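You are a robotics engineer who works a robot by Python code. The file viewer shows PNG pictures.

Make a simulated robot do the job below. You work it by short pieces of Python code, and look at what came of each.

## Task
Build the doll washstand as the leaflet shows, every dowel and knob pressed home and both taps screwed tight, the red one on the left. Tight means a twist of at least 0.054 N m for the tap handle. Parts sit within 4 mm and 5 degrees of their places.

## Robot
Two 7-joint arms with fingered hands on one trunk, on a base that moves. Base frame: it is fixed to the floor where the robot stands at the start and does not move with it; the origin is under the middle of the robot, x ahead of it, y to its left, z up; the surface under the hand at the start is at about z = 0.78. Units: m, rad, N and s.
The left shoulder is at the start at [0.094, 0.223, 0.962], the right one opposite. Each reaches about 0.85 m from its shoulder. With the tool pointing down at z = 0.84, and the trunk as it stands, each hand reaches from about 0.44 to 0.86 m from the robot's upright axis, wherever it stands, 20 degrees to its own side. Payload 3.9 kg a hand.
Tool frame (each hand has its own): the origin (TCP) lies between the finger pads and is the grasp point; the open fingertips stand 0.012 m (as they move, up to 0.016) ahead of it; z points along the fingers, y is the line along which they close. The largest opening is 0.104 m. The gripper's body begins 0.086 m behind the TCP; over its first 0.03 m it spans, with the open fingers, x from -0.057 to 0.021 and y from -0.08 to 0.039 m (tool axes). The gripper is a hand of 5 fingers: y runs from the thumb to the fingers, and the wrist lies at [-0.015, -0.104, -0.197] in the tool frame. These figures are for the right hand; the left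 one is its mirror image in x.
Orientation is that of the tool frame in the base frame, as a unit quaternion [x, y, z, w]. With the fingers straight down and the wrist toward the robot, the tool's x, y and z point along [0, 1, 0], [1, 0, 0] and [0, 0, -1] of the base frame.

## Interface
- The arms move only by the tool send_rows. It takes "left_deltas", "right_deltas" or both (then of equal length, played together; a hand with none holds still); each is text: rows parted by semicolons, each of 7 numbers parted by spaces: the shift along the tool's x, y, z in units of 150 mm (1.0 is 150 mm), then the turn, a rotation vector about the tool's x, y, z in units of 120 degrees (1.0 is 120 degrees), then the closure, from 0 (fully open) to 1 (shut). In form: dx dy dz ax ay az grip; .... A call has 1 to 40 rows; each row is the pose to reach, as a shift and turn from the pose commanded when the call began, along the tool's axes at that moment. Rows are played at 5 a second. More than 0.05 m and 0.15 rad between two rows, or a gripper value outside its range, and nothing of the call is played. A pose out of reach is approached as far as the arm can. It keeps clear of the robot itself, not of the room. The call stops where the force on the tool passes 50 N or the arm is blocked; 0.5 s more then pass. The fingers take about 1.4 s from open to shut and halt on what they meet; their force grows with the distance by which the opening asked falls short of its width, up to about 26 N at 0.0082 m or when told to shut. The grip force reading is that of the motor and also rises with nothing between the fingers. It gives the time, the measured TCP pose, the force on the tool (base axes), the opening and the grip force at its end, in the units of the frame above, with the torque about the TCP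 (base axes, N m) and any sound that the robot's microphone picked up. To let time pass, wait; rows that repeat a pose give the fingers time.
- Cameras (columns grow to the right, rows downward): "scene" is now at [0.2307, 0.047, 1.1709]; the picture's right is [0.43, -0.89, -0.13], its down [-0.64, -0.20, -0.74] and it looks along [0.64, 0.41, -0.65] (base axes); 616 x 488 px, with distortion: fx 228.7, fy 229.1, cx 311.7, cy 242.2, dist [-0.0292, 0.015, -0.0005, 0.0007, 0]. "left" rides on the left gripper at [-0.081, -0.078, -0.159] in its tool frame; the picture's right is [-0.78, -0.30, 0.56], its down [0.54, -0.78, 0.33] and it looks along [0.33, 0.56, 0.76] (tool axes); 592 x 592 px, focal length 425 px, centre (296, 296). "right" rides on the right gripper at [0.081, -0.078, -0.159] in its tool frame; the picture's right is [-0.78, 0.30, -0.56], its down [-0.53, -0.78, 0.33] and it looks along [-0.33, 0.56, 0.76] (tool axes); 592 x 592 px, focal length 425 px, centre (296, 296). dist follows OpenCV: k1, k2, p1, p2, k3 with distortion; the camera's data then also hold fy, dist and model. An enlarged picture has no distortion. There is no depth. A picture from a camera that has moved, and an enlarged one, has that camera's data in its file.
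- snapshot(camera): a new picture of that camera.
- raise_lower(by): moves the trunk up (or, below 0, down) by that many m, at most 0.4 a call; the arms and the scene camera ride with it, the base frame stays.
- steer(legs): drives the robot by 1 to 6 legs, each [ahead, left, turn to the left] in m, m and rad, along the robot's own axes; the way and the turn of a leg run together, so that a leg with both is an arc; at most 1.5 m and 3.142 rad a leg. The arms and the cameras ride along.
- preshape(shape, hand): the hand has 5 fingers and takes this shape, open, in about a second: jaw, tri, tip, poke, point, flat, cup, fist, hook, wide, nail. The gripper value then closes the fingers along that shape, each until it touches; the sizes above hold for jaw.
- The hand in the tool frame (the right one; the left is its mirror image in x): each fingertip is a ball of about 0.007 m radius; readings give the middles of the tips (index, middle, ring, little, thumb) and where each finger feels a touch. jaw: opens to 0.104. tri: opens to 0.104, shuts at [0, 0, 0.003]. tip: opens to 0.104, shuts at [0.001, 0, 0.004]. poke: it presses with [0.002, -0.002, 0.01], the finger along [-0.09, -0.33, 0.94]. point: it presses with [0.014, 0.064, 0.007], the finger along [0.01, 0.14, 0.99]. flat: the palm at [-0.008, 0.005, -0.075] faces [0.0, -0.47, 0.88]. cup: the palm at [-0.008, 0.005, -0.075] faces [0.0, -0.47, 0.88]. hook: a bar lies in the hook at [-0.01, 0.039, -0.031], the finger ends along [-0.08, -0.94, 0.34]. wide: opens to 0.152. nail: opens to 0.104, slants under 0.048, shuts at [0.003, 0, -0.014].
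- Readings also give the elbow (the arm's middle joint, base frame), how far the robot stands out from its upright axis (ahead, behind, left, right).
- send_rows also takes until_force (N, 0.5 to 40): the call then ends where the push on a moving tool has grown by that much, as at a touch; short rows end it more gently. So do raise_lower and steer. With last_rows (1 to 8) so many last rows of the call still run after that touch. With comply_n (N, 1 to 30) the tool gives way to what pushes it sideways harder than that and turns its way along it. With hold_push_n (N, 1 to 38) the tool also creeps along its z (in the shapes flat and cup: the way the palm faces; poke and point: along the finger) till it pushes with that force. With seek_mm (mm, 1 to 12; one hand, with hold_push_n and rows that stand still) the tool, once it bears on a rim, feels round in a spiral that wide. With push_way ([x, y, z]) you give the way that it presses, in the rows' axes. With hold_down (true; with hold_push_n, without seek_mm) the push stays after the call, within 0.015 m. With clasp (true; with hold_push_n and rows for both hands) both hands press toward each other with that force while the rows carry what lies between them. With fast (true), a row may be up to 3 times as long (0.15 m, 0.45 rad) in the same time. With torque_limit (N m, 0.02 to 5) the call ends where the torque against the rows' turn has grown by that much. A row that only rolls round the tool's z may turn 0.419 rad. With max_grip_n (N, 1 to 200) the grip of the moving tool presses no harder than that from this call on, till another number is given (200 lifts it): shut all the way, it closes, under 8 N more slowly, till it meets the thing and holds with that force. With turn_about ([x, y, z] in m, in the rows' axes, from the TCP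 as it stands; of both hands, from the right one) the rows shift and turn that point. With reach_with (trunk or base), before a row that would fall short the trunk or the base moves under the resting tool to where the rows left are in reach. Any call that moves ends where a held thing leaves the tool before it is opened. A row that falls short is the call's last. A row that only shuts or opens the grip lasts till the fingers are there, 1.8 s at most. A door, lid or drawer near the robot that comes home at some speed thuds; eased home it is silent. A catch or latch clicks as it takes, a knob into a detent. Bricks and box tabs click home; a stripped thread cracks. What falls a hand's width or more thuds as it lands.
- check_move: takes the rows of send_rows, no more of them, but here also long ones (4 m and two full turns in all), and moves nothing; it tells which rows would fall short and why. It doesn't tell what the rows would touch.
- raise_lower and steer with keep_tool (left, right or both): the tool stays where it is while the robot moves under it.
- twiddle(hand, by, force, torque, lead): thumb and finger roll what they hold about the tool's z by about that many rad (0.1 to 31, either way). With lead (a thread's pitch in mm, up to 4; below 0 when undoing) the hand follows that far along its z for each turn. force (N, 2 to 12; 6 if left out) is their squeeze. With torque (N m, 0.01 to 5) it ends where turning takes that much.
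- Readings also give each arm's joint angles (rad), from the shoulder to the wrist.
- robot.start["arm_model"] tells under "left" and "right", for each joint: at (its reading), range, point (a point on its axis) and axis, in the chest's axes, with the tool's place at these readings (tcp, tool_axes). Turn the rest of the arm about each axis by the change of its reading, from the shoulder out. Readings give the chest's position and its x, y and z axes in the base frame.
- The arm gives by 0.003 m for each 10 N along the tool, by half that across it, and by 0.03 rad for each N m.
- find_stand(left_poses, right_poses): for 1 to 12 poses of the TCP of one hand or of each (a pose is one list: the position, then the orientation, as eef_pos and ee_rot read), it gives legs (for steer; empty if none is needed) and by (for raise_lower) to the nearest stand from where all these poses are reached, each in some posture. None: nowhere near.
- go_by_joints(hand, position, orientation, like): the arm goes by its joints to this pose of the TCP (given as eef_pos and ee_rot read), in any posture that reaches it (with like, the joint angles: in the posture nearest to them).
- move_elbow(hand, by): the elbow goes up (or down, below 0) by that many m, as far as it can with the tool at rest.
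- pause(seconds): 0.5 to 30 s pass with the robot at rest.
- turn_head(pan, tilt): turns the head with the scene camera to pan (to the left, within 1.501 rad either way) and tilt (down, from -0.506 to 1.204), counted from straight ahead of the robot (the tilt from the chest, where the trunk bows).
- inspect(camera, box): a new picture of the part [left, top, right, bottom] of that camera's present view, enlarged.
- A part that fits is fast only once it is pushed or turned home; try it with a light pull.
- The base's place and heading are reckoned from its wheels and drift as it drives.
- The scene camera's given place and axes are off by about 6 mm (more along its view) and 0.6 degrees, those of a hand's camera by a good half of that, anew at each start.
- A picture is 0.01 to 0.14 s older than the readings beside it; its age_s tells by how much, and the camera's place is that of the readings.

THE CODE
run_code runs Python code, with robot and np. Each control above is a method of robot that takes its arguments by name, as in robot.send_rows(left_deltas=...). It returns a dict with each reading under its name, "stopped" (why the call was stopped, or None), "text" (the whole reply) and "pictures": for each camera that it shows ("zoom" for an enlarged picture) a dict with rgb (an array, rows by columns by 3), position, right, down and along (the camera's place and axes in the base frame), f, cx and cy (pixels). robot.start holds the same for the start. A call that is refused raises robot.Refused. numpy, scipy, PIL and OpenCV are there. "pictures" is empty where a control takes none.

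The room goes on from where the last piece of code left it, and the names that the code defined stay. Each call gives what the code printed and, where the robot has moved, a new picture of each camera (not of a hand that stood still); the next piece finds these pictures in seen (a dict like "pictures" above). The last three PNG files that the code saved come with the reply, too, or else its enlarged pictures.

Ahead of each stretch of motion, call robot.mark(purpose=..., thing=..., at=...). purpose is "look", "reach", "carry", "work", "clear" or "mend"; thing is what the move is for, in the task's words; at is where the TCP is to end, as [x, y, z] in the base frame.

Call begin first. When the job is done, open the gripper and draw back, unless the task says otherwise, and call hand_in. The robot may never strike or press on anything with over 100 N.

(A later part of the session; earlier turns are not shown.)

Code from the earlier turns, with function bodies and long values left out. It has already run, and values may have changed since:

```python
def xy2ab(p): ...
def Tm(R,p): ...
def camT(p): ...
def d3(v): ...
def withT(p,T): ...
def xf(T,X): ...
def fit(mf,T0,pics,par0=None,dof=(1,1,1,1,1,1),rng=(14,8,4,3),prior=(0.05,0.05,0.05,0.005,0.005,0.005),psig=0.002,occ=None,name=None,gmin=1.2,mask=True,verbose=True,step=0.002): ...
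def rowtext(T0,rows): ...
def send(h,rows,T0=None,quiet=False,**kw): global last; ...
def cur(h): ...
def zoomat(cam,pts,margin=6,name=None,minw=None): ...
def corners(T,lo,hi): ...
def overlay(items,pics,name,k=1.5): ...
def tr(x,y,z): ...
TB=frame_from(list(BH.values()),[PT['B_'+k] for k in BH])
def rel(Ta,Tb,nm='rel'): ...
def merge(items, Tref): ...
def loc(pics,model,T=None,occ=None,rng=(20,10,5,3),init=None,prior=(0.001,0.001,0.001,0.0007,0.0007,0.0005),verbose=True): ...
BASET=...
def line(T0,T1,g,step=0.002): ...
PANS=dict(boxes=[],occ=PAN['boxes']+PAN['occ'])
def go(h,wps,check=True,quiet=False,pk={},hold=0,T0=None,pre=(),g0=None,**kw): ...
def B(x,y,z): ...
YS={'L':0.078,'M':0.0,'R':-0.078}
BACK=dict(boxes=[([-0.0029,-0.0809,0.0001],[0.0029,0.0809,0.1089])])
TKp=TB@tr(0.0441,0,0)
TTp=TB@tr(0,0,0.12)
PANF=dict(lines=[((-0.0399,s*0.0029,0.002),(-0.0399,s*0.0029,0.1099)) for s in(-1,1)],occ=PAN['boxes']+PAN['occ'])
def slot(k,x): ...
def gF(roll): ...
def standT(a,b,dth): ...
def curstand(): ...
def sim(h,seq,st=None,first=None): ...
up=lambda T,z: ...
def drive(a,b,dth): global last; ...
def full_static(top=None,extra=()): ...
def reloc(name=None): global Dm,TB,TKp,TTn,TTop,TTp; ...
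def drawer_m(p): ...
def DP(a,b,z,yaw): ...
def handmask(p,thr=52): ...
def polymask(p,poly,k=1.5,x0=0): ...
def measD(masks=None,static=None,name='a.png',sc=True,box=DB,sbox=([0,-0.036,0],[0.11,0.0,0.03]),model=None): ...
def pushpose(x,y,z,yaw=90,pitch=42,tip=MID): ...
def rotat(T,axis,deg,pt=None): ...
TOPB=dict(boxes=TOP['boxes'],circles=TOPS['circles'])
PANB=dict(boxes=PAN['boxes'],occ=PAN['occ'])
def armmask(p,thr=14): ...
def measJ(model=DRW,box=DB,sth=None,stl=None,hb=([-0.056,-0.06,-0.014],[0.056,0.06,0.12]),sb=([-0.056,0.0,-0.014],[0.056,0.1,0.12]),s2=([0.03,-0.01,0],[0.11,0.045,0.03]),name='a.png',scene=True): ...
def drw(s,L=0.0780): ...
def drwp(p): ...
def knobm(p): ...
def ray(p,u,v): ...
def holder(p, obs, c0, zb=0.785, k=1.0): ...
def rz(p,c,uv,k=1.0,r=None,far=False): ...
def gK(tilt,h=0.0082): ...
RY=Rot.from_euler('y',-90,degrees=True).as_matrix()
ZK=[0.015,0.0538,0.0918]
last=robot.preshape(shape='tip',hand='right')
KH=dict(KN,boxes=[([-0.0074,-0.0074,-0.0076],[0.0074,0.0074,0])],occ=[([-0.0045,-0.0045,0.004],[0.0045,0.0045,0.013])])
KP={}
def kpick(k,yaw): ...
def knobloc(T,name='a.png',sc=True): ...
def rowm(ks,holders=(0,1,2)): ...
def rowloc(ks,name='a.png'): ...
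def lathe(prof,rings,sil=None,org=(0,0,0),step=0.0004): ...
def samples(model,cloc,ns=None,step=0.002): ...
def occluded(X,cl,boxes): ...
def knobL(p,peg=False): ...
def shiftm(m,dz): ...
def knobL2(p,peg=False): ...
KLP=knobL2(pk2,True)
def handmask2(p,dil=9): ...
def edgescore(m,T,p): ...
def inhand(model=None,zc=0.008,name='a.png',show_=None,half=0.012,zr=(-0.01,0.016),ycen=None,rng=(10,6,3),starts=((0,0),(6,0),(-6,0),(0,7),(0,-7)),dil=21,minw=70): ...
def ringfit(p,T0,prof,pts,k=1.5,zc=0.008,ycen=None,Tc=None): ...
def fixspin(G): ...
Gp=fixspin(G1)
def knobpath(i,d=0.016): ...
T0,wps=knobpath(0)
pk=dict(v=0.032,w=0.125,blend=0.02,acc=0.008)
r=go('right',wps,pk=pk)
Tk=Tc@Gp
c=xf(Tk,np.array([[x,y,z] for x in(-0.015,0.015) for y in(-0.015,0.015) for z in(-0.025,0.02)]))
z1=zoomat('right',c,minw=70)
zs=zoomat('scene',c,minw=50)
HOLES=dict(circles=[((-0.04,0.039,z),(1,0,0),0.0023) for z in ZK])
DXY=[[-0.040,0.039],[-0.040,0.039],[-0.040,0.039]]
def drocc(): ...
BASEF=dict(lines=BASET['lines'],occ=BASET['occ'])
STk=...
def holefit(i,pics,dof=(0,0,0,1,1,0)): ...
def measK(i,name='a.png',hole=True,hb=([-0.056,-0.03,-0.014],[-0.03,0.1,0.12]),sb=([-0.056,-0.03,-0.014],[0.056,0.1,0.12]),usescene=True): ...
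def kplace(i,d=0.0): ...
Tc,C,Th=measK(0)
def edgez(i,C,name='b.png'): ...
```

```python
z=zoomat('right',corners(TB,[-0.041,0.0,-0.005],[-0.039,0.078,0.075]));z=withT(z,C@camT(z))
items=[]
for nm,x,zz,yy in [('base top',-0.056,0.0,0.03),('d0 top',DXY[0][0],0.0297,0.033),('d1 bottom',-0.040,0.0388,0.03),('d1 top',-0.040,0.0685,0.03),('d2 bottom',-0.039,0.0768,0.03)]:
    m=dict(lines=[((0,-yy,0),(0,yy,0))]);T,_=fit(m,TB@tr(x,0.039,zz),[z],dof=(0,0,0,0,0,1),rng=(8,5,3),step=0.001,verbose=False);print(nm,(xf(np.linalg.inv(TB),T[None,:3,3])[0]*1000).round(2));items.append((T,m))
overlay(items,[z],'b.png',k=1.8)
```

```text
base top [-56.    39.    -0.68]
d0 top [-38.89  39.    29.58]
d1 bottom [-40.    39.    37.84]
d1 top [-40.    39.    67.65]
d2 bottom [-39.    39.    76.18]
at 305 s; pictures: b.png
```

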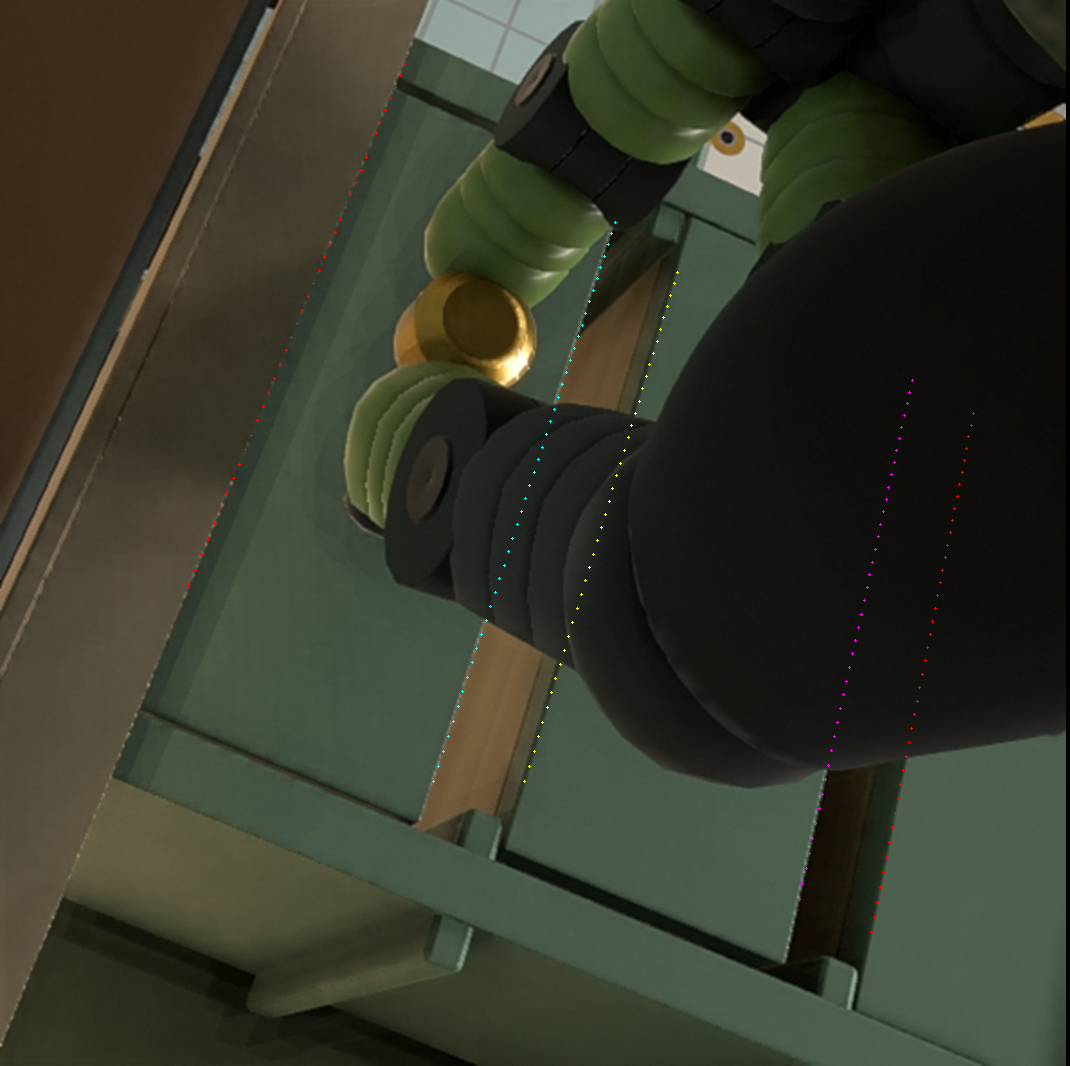

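```python
ZK=[0.015,0.0534,0.0917]
def drmodels(): return [(TB@tr(DXY[i][0],DXY[i][1],ZK[i]-0.015),dict(lines=[((0,-0.033,0.0299),(0,0.033,0.0299))]+([((0,-0.03,0),(0,0.03,0))] if i else []),occ=[([0.0001,-0.0351,0.0001],[0.078,0.0351,0.0298])])) for i in range(3)]
def mkST():
    global STk
    STk=merge([(TB,BASEF),(TKp,dict(occ=BACK['boxes'])),(TB@tr(0,YS['M'],0),PANB),(TB@tr(0,YS['L'],0),PANF),(TB@tr(0,YS['R'],0),PANS),(TTp,TOPB)]+drmodels(),TB)
zs=armmask(zoomat('scene',corners(TB,[-0.056,-0.03,-0.014],[0.056,0.1,0.12])));zh=zoomat('scene',corners(TB,[-0.04,0.02,0.0],[-0.04,0.06,0.11]),minw=40)
(zs,),Cs=loc([zs],STk,rng=(8,5,3));zh=withT(zh,Cs@camT(zh))
for i in range(3): DXY[i]=list(holefit(i,[zh])[:2])
mkST()
Tc,C,Th=measK(0)
```

```text
fit n [590] med [0.23] moved [ 0.4 -0.9  4.1  0.5  0.2  0.2] sd [0.87 0.79 0.97 0.16 0.12 0.19] par []
hole 0 [-38.93  38.71  15.  ]
hole 1 [-39.62  39.32  53.4 ]
hole 2 [-39.54  37.85  91.7 ]
fit n [484, 56] med [0.29, 0.5] moved [ 2.9  1.9  2.8 -0.1 -0.3 -1.2] sd [0.51 1.6  0.97 0.23 0.06 0.1 ] par []
fit n [766] med [0.24] moved [ 0.6 -1.4  4.1  0.6  0.3  0.1] sd [1.02 0.77 0.97 0.14 0.12 0.18] par []
hole 0 [-38.96  38.83  15.  ]
pred mm [ 0.25  1.05 14.85] deg [0.15 0.   0.04]
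fit n [143, 196] med [0.37, 0.56] moved [-43.7  25.    0.   -0.1   0.    0. ] sd [3.9  4.78 0.   0.01 0.03 0.04] par []
knob mm [-0.68  0.16 16.05] deg [-2.35  1.43  0.01]
peg tip (up,left,out) [-0.82 -0.07 10.56]
at 305 s; pictures: a.png
```

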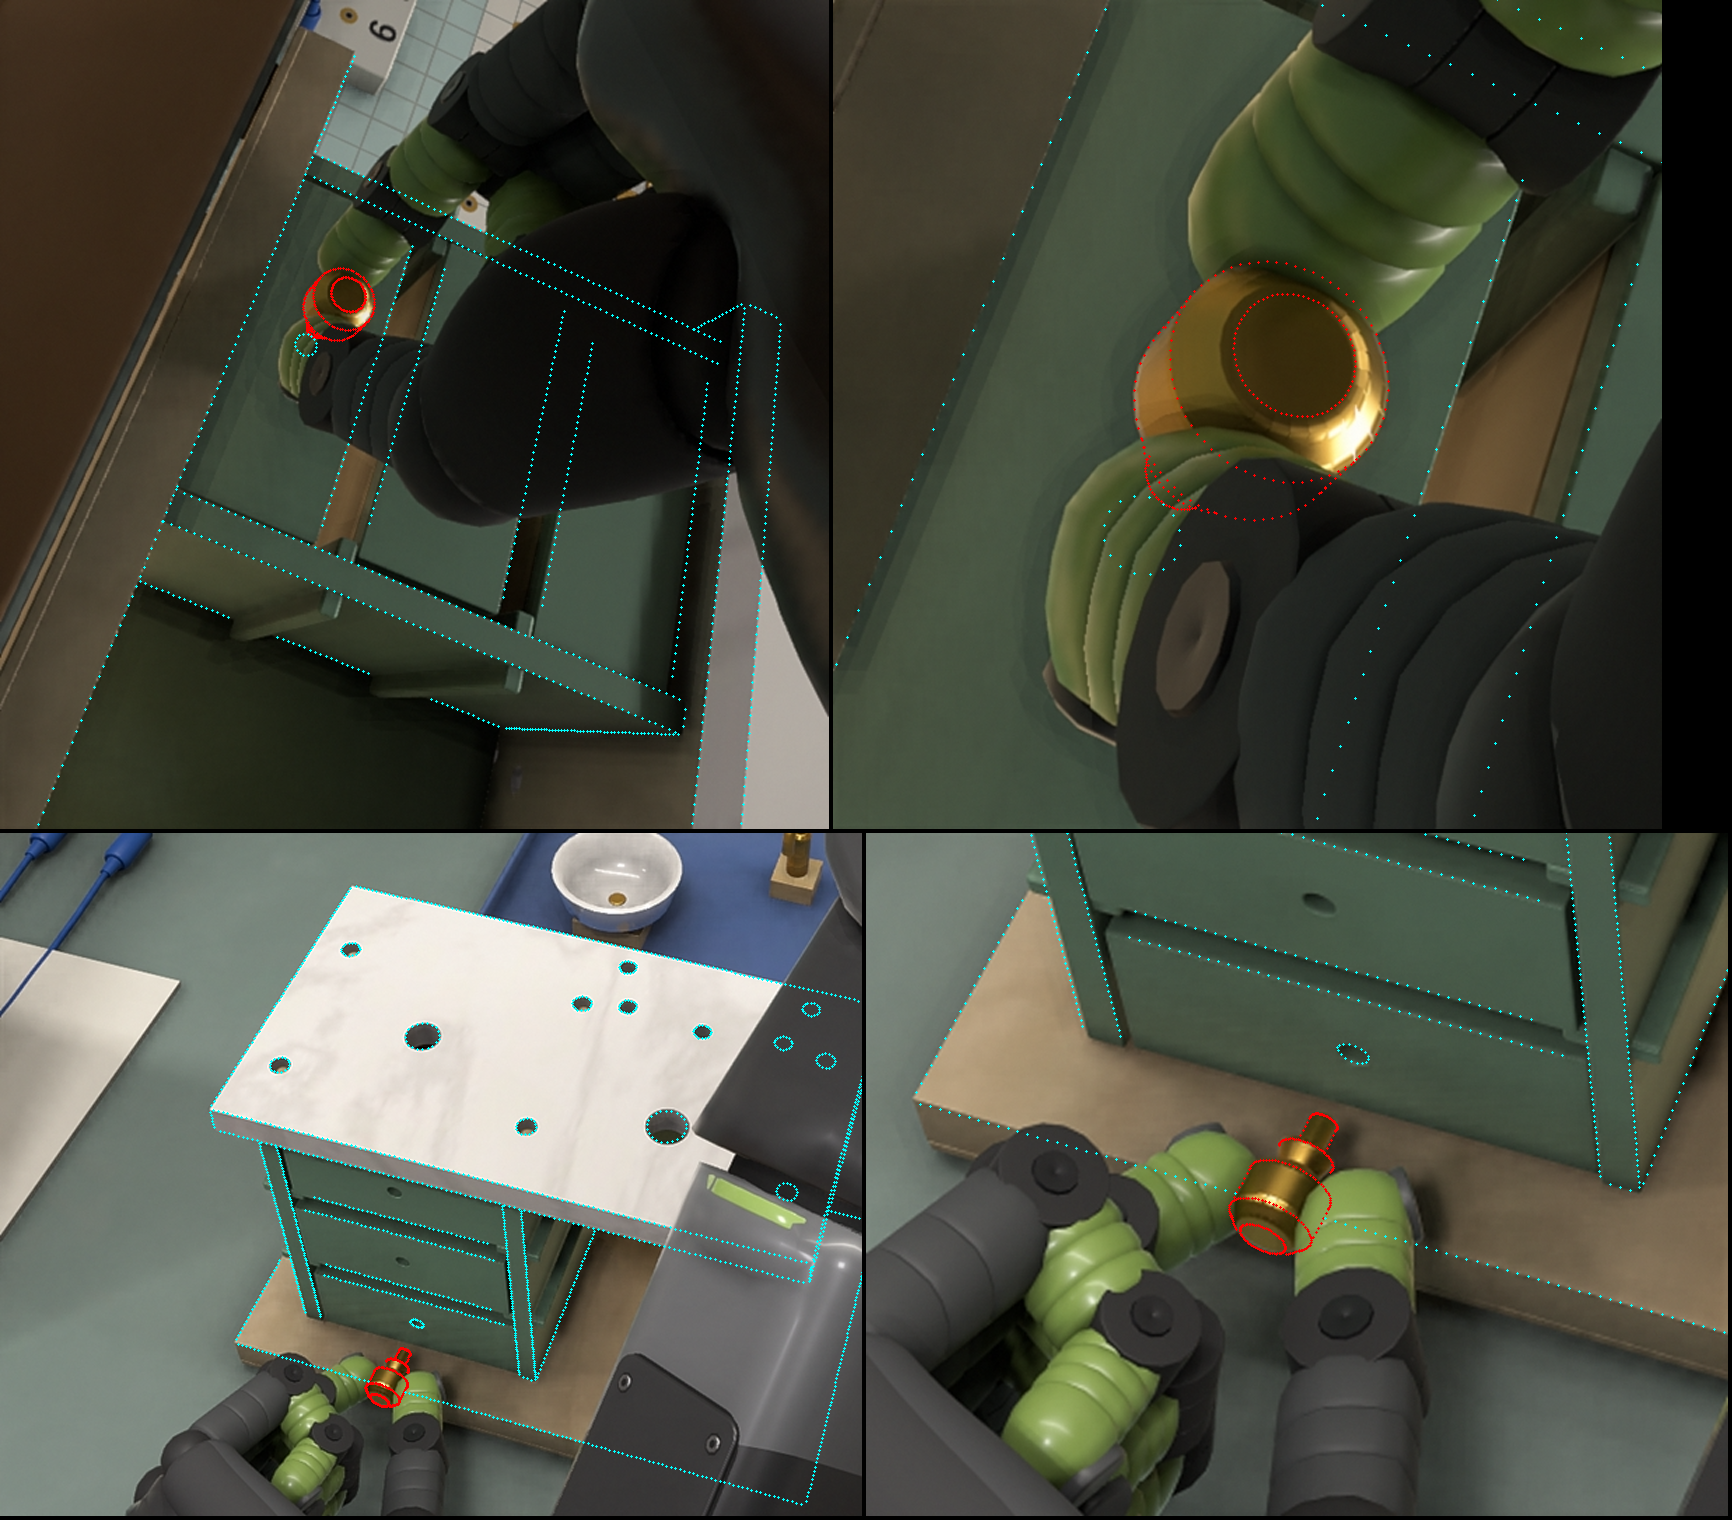

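```python
Gp=fixspin(np.linalg.inv(C@Tc)@Th);Gi=np.linalg.inv(Gp)
T0=C@cur('right');T1=kplace(0,0.0075)@Gi
print(robot.check_move(right_deltas=rowtext(T0,[(T1,1),(kplace(0,-0.006)@Gi,1)]))['text'])
r=send('right',line(T0,T1,1.0,0.003),T0,until_force=3)
Tc,C,Th=measK(0)
```

```text
every row is in reach
right fingertips at the last pose, as now bent (base frame): [[0.282, 0.673, 0.811], [0.231, 0.643, 0.837], [0.228, 0.64, 0.854], [0.227, 0.639, 0.867], [0.288, 0.651, 0.811]]
t 306.0 stopped: None base [-0.0352, 0.3633, 0.78]
right pos [0.2684, 0.6568, 0.8125] ab [0.4226 0.57   0.8125] q [-0.118, 0.784, 0.089, 0.602] F [0.0, 0.6, -0.2] M [0.02, 0.0, 0.03] open 0.0076 gf 8.0 j [1.651, -0.021, -2.311, 2.168, 0.01, -1.946, 0.885]
  > right_touch: [[0.0013, 0.0076, 0.0046], -, -, -, [0.0015, -0.0052, 0.0021]]
  > right joints allow a turn about the tool's z of: [0.0, -2.618]
fit n [489, 55] med [0.27, 0.45] moved [ 3.7  2.4  4.5 -1.  -0.6 -1. ] sd [0.48 1.54 0.85 0.22 0.06 0.11] par []
fit n [795] med [0.24] moved [ 0.5 -0.8  4.3  0.3  0.1 -0.5] sd [0.9  0.75 0.89 0.14 0.11 0.17] par []
hole 0 [-39.16  38.82  15.  ]
pred mm [ 0.92 -1.05  8.33] deg [-0.31 -0.02  0.29]
fit n [163, 190] med [0.43, 0.65] moved [24.   0.5 -0.  -0.  -0.1  0.1] sd [3.68 4.32 0.   0.02 0.03 0.03] par []
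knob mm [ 0.89 -0.86  8.52] deg [1.07 0.01 0.29]
peg tip (up,left,out) [ 0.89 -0.76  3.02]
at 306 s; pictures: scene, right, a.png
```

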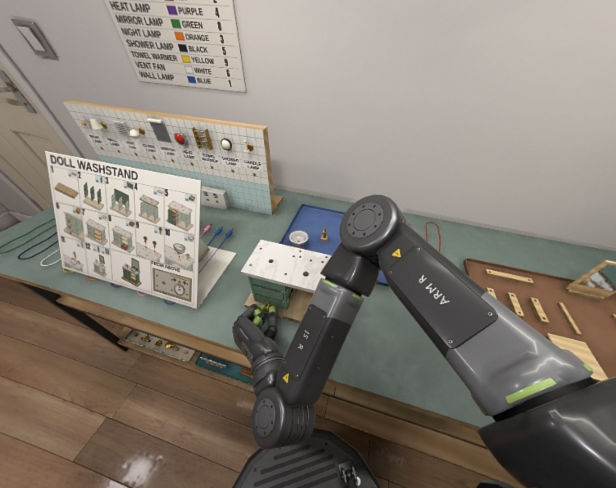

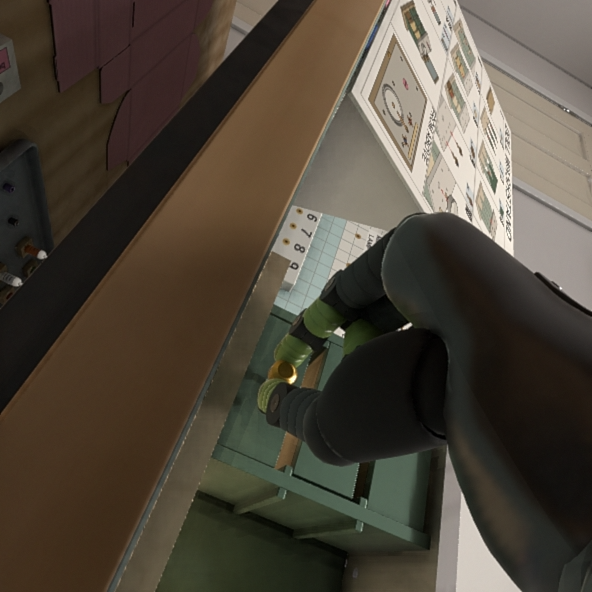

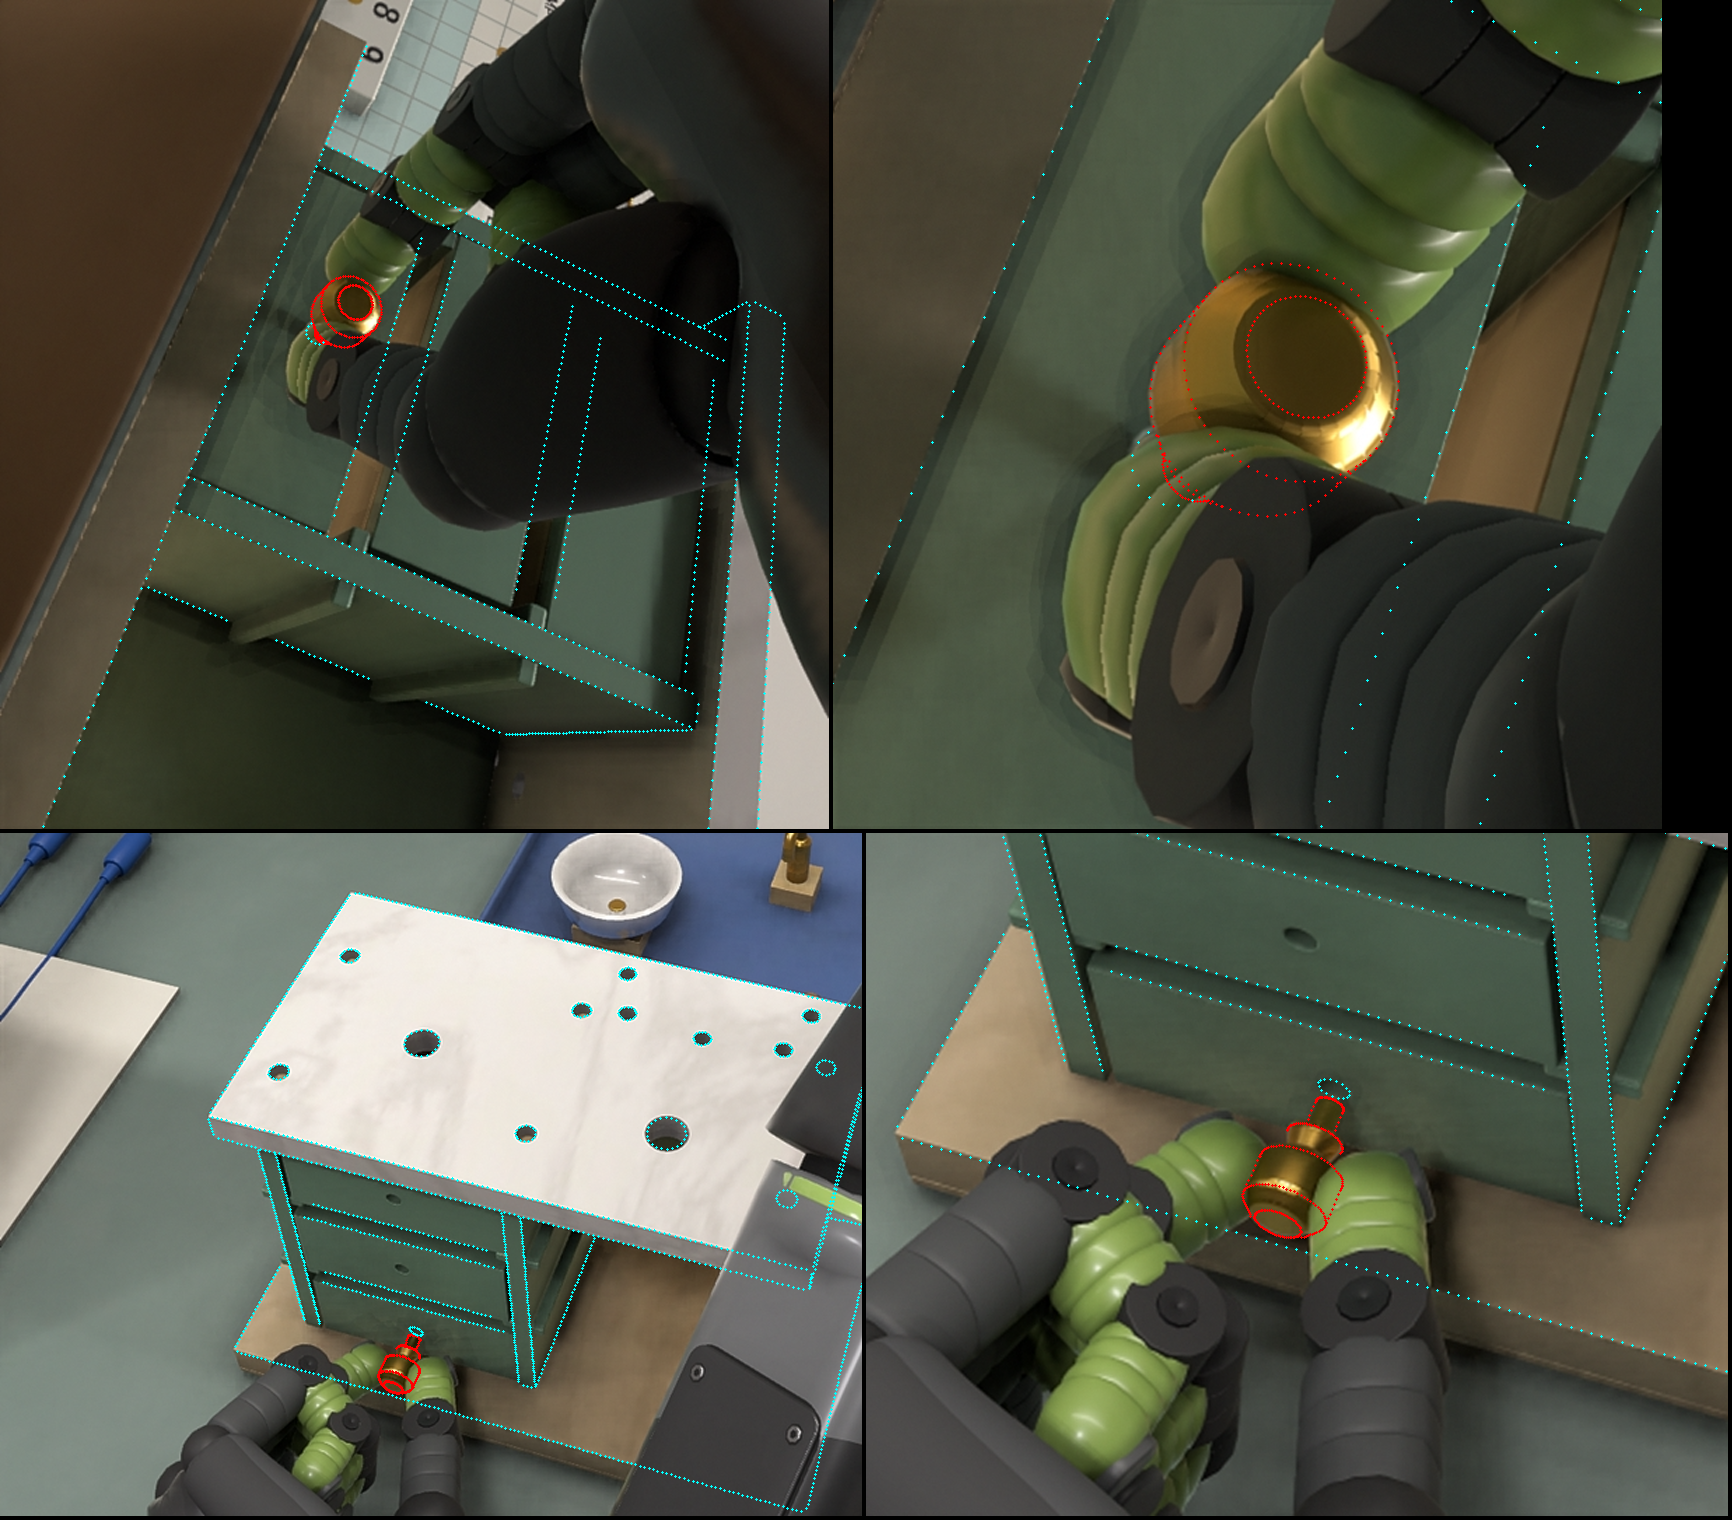

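```python
def tipgo(i,Th,C,d,g=1.0,step=0.002,F=3,L=0.0055,extra=(0,0),**kw):
    # pure translation that puts the peg's tip on the hole's axis, d before the face (negative: inside)
    tip=xf(Th,np.array([[0,0,-L]]))[0];want=xf(kplace(i),np.array([[extra[0],extra[1],d]]))[0]
    T0=C@cur('right');T1=T0.copy();T1[:3,3]+=want-tip
    return send('right',line(T0,T1,g,step),T0,until_force=F,**kw)
r=tipgo(0,Th,C,0.0013,step=0.0012)
Tc,C,Th=measK(0,hole=False)
```

```text
t 306.7 stopped: None base [-0.0352, 0.3633, 0.78]
right pos [0.2706, 0.6583, 0.8114] ab [0.4251 0.5709 0.8114] q [-0.118, 0.784, 0.089, 0.602] F [0.7, -0.7, 0.7] M [-0.01, 0.0, -0.02] open 0.0076 gf 7.8 j [1.616, 0.012, -2.281, 2.162, -0.031, -1.939, 0.829]
  > right_touch: [[0.0009, 0.0076, 0.0041], -, -, -, [0.0008, -0.0052, 0.0028]]
  > right joints allow a turn about the tool's z of: [1.92, -2.618]
fit n [471, 55] med [0.3, 0.28] moved [ 4.7  3.8  2.  -2.5 -0.6 -1.5] sd [0.49 1.52 0.98 0.22 0.06 0.11] par []
fit n [822] med [0.24] moved [ 0.2 -0.4  4.2  0.5  0.2 -0.6] sd [0.78 0.68 0.82 0.13 0.1  0.16] par []
pred mm [ 0.44 -0.34  6.93] deg [-0.06 -0.04  0.27]
fit n [164, 182] med [0.29, 0.64] moved [ 8.5  4.4 -0.  -0.  -0.1  0.1] sd [3.67 4.   0.   0.01 0.03 0.03] par []
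knob mm [ 0.39 -0.29  7.01] deg [0.43 0.21 0.27]
peg tip (up,left,out) [ 0.37 -0.25  1.51]
at 307 s; pictures: scene, a.png
```

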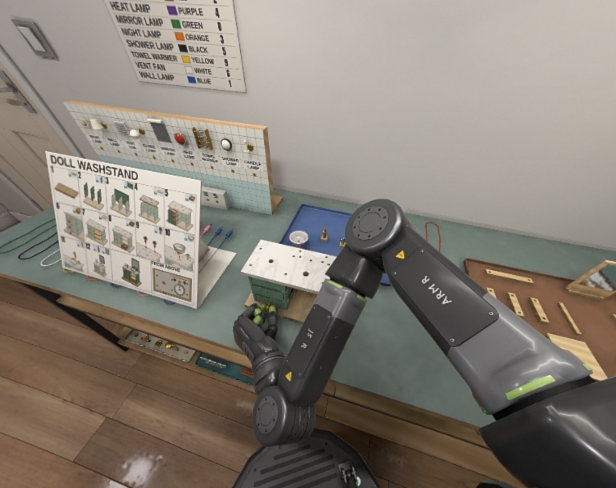

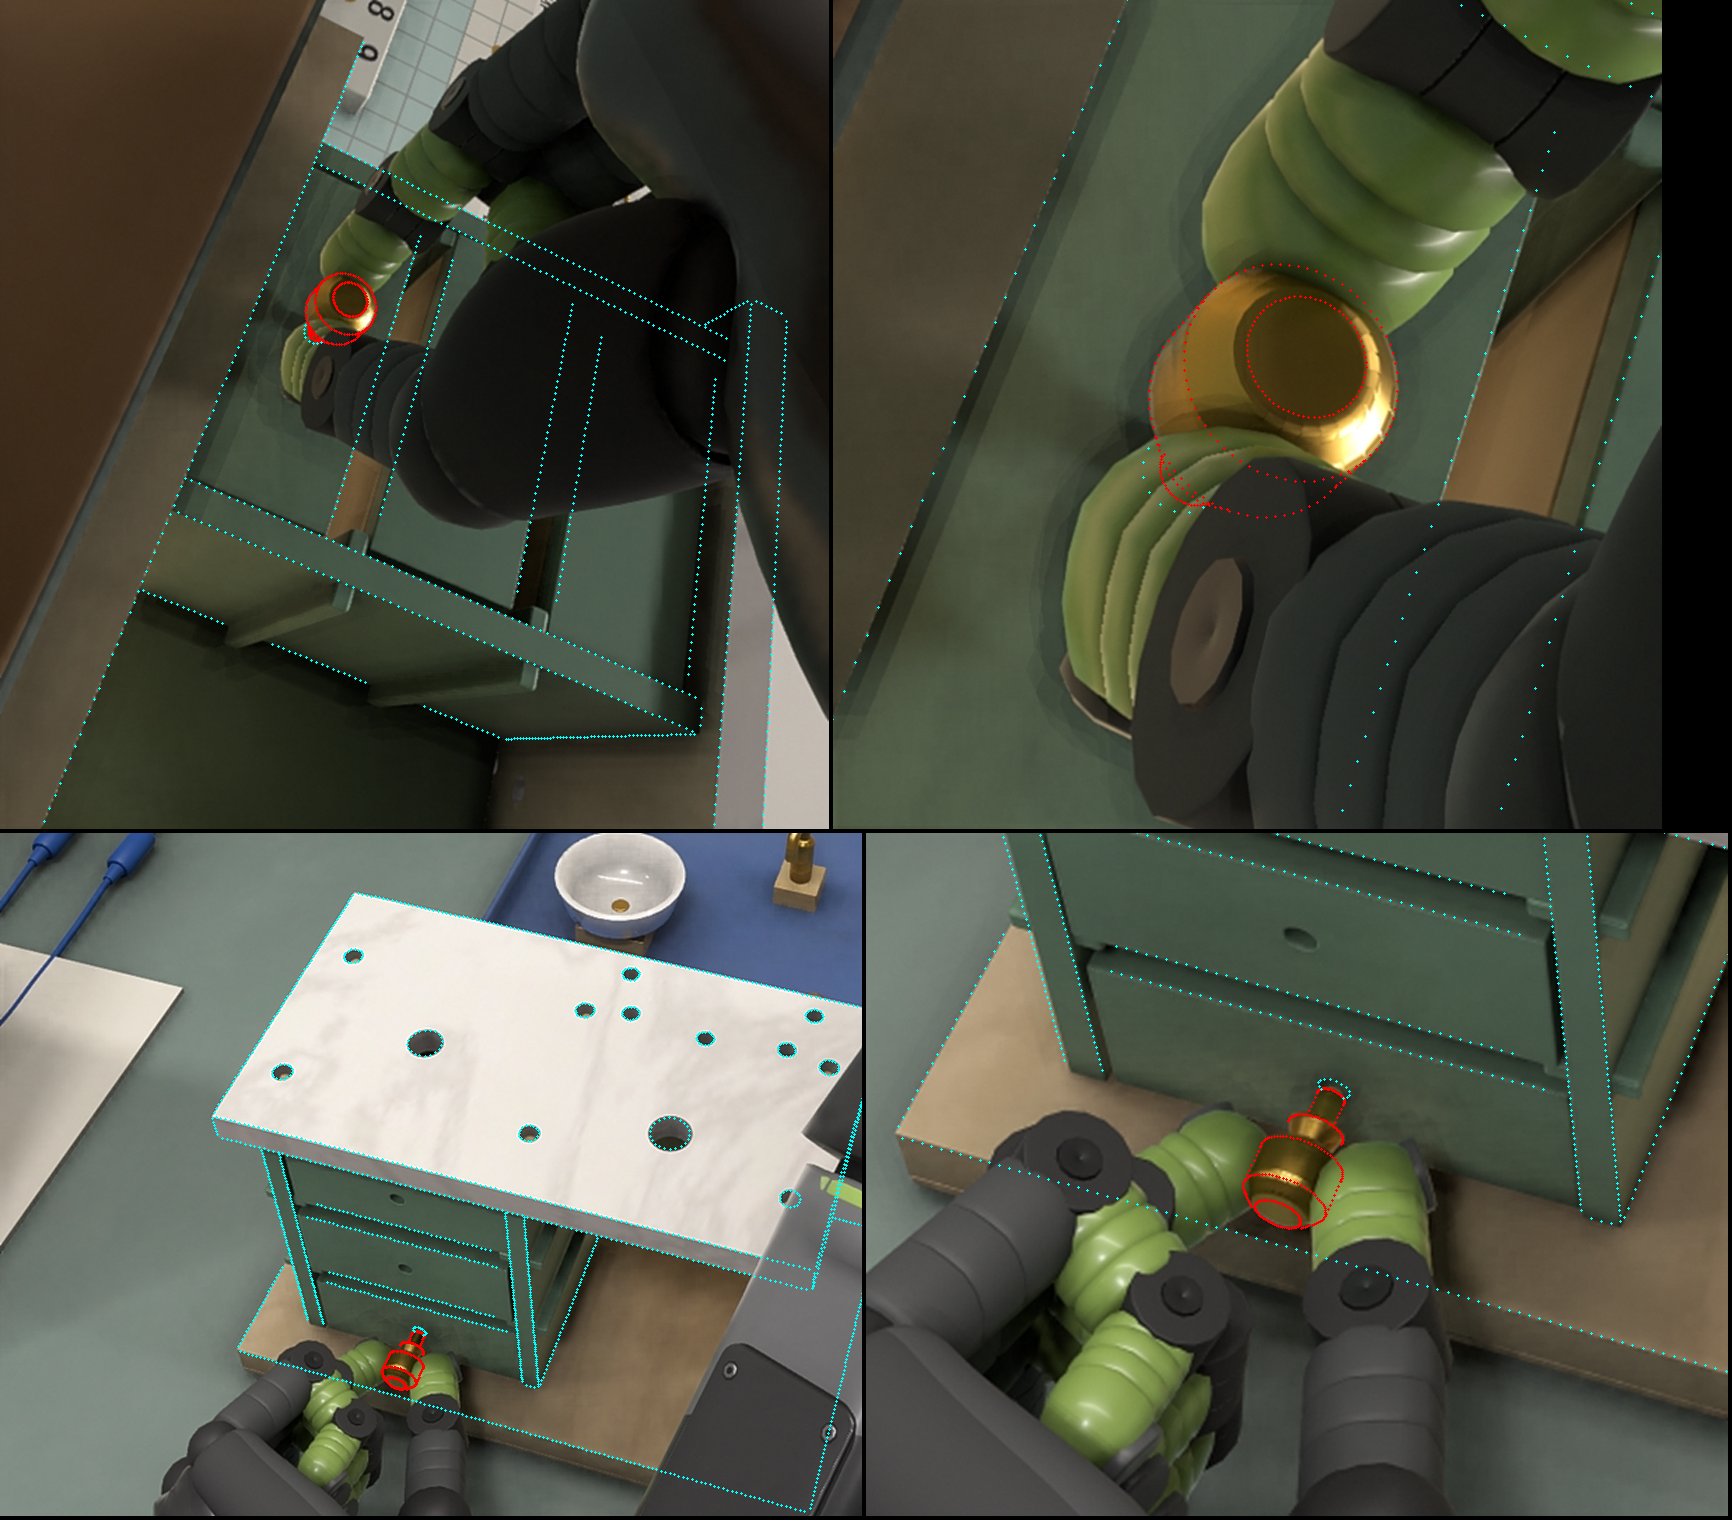

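```python
robot.mark(purpose='work',thing='first knob',at=list(map(float,(kplace(0)@Gi)[:3,3])))
def pegin(i,Th,C,depth=0.007,F=4,L=0.0055,first=0.0005,**kw):
    tip=xf(Th,np.array([[0,0,-L]]))[0];K=kplace(i);T0=C@cur('right')
    T1=T0.copy();T1[:3,3]+=xf(K,np.array([[0,0,first]]))[0]-tip
    T2=T0.copy();T2[:3,3]+=xf(K,np.array([[0,0,-depth]]))[0]-tip
    return send('right',[(T1,1.0)]+line(T1,T2,1.0,0.001),T0,until_force=F,**kw)
r=pegin(0,Th,C);print(r['right_fingertips'])
Tc,C,Th=measK(0,hole=False)
```

```text
t 309.2 stopped: stopped in row 9 (right hand): the force on the tool changed by as much as was asked; the commanded pose now lies on the row's line, as far along as the tool got base [-0.0352, 0.3633, 0.78]
right pos [0.2752, 0.66, 0.8129] ab [0.4299 0.5714 0.8129] q [-0.118, 0.784, 0.09, 0.603] F [-1.3, -0.4, 0.1] M [0.0, -0.03, 0.01] open 0.0075 gf 7.6 j [1.454, 0.154, -2.133, 2.159, -0.22, -1.89, 0.588]
  > right_touch: [[0.0021, 0.0065, 0.0036], -, -, -, [-0.0007, -0.0068, 0.0038]]
  > right joints allow a turn about the tool's z of: [2.094, -2.618]
  > stopped in row 9 (right hand): the force on the tool changed by as much as was asked; the commanded pose now lies on the row's line, as far along as the tool got
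[[0.0007, 0.0105, 0.004], [-0.009, -0.0021, -0.0579], [-0.0249, -0.0043, -0.0661], [-0.0371, -0.0051, -0.0706], [0.0007, -0.0113, 0.0033]]
fit n [453, 39] med [0.29, 0.21] moved [ 3.1  2.5  1.9  0.1 -1.  -1. ] sd [0.51 1.55 0.86 0.22 0.07 0.11] par []
fit n [841] med [0.24] moved [ 0.3 -0.1  3.2  0.2  0.1  0.4] sd [0.79 0.58 0.8  0.11 0.1  0.16] par []
pred mm [0.55 0.84 1.1 ] deg [-0.07 -0.04  0.26]
fit n [172, 195] med [0.49, 0.7] moved [-2.3 18.5  0.  -0.  -0.  -0. ] sd [4.68 4.29 0.   0.02 0.03 0.04] par []
knob mm [0.31 0.97 0.96] deg [-0.2   1.02  0.26]
peg tip (up,left,out) [ 0.22  0.95 -4.54]
at 309 s; pictures: scene, right, a.png
```

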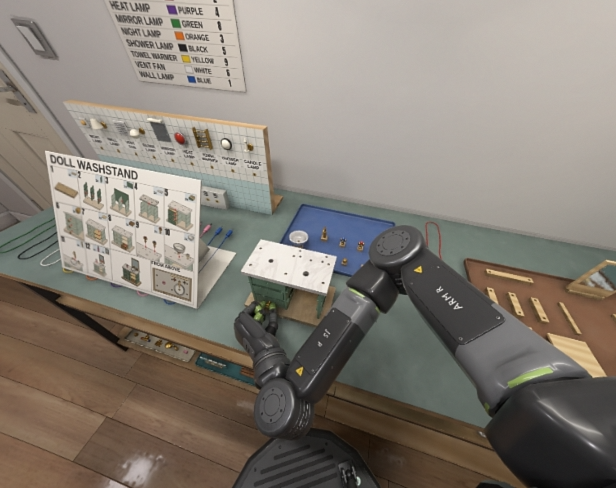

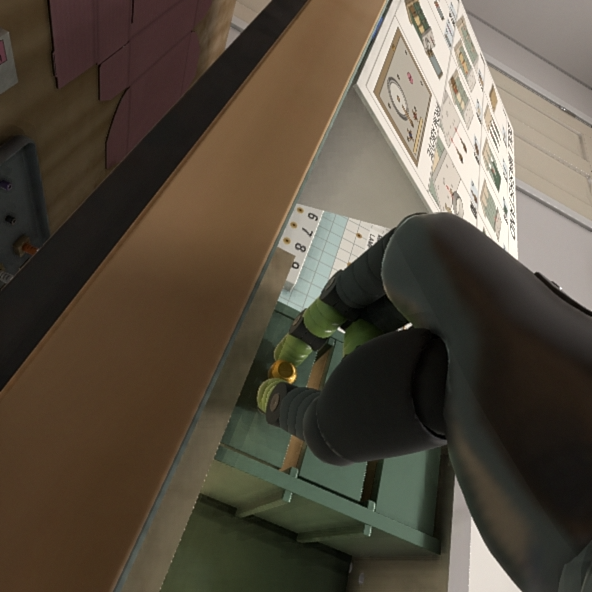

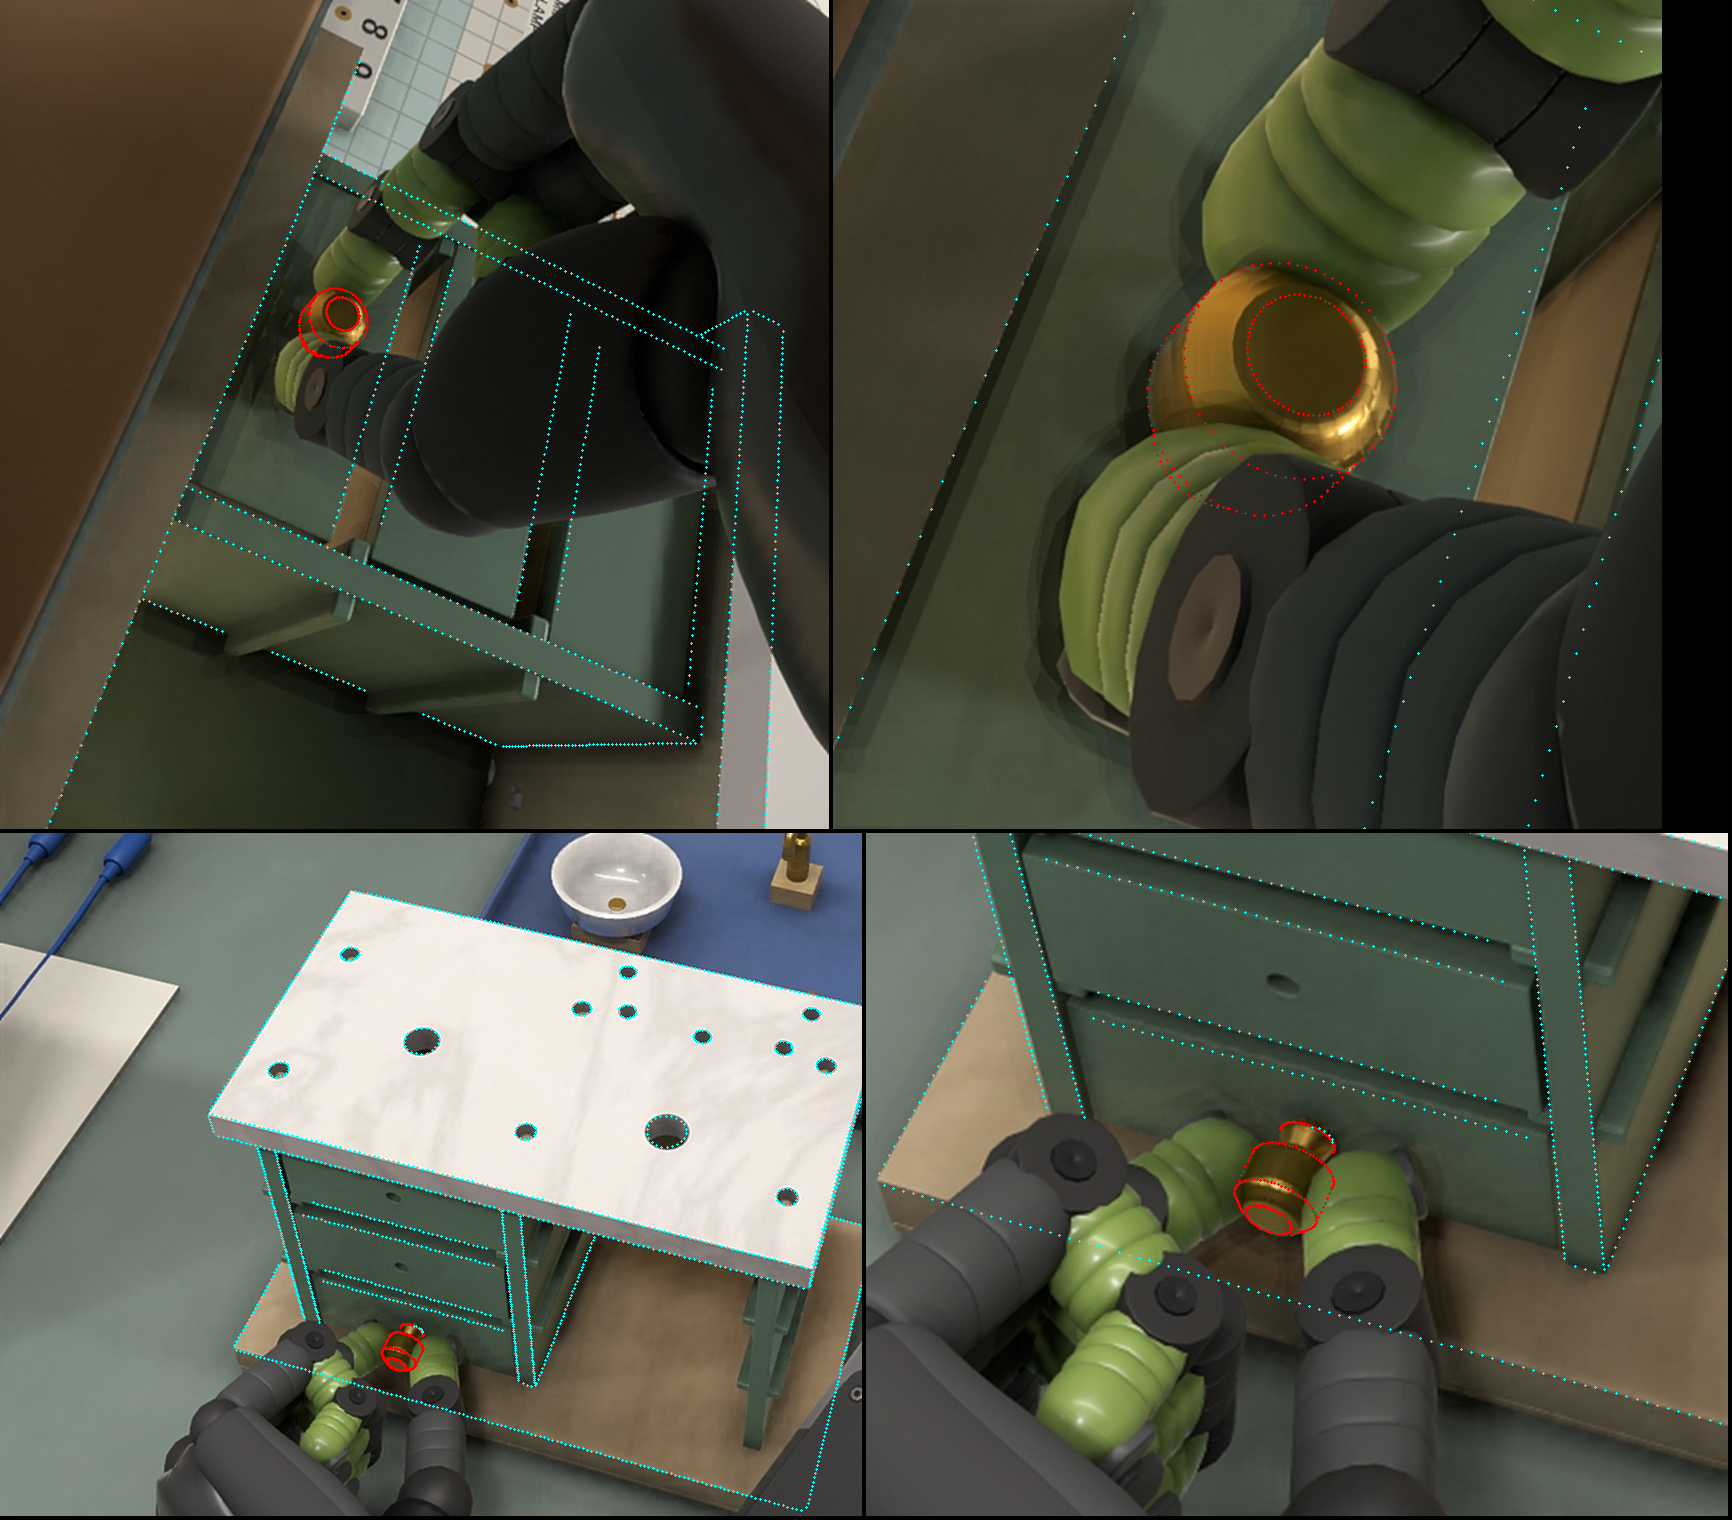

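```python
print(last['right_elbow'],xy2ab(last['right_elbow']))
def pushx(dist,F,g=1.0,step=0.001,**kw):
    T0=cur('right');T1=T0.copy();T1[:3,3]+=TB[:3,0]*dist
    return send('right',line(T0,T1,g,step),T0,until_force=F,**kw)
def standcheck():
    zs=armmask(zoomat('scene',corners(TB,[-0.056,-0.1,-0.014],[0.056,0.1,0.12])))
    zk=zoomat('scene',[KP['k2'][:3,3]+[0,0,0.02],KP['k2'][:3,3]-[0,0,0.01]],minw=40)
    T1,_=fit(STk,TB,[zs],rng=(14,8,5,3),prior=(0.001,0.001,0.02,0.005,0.005,0.0005),step=0.0015)
    T2,_=fit(dict(boxes=KH['boxes'],occ=[([-0.006,-0.006,0],[0.006,0.006,0.013])]),KP['k2'],[zk],dof=(0,0,0,1,1,0),rng=(10,6,3),step=0.0005,mask=False)
    return T1
_=standcheck()
r=pushx(0.006,9);print(r['right_fingertips'],xy2ab(r['right_elbow']))
_=standcheck()
Tc,C,Th=measK(0,hole=False)
```

```text
[0.4049, 0.4324, 0.9876] [0.4993 0.3188 0.9876]
fit n [997] med [0.25] moved [ 1.  -1.   4.4  0.3  0.2  0.4] sd [1.09 0.65 0.95 0.13 0.13 0.17] par []
fit n [196] med [0.29] moved [ 0.   0.   0.   0.8 -0.9  0. ] sd [0.   0.   0.   0.05 0.03 0.  ] par []
t 310.9 stopped: None base [-0.0353, 0.3633, 0.78]
right pos [0.2757, 0.6607, 0.8129] ab [0.4306 0.572  0.8129] q [-0.118, 0.785, 0.091, 0.602] F [-8.2, -4.1, 1.9] M [0.01, 0.0, -0.11] open 0.0075 gf 8.0 j [1.314, 0.234, -2.002, 2.161, -0.344, -1.834, 0.415]
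  > right_touch: [[0.0015, 0.0072, 0.0039], -, -, -, [-0.0021, -0.0088, 0.0064]]
  > right joints allow a turn about the tool's z of: [2.094, -2.618]
[[0.0007, 0.0105, 0.004], [-0.009, -0.0021, -0.0579], [-0.0249, -0.0043, -0.0661], [-0.0371, -0.0051, -0.0706], [0.0001, -0.0096, 0.0038]] [0.4992 0.288  0.9458]
fit n [992] med [0.24] moved [ 0.2 -0.   4.2  0.3  0.2 -0.1] sd [0.77 0.52 0.75 0.11 0.09 0.15] par []
fit n [196] med [0.24] moved [ 0.   0.   0.   0.3 -0.8  0. ] sd [0.   0.   0.   0.05 0.02 0.  ] par []
fit n [430, 28] med [0.36, 0.23] moved [ 4.4  6.6  1.  -1.   0.4 -0.6] sd [0.78 1.79 0.91 0.25 0.08 0.12] par []
fit n [853] med [0.23] moved [-0.1  0.4  3.3  0.2  0.1 -0. ] sd [0.71 0.59 0.72 0.1  0.09 0.14] par []
pred mm [0.61 0.73 0.93] deg [ 0.08 -0.13  0.31]
fit n [174, 198] med [0.5, 0.67] moved [20.6 51.9 -0.   0.  -0.1  0.1] sd [4.49 4.55 0.   0.02 0.03 0.04] par []
knob mm [0.4  1.3  0.23] deg [1.26 2.84 0.34]
peg tip (up,left,out) [ 0.13  1.42 -5.26]
at 311 s; pictures: scene, a.png
```

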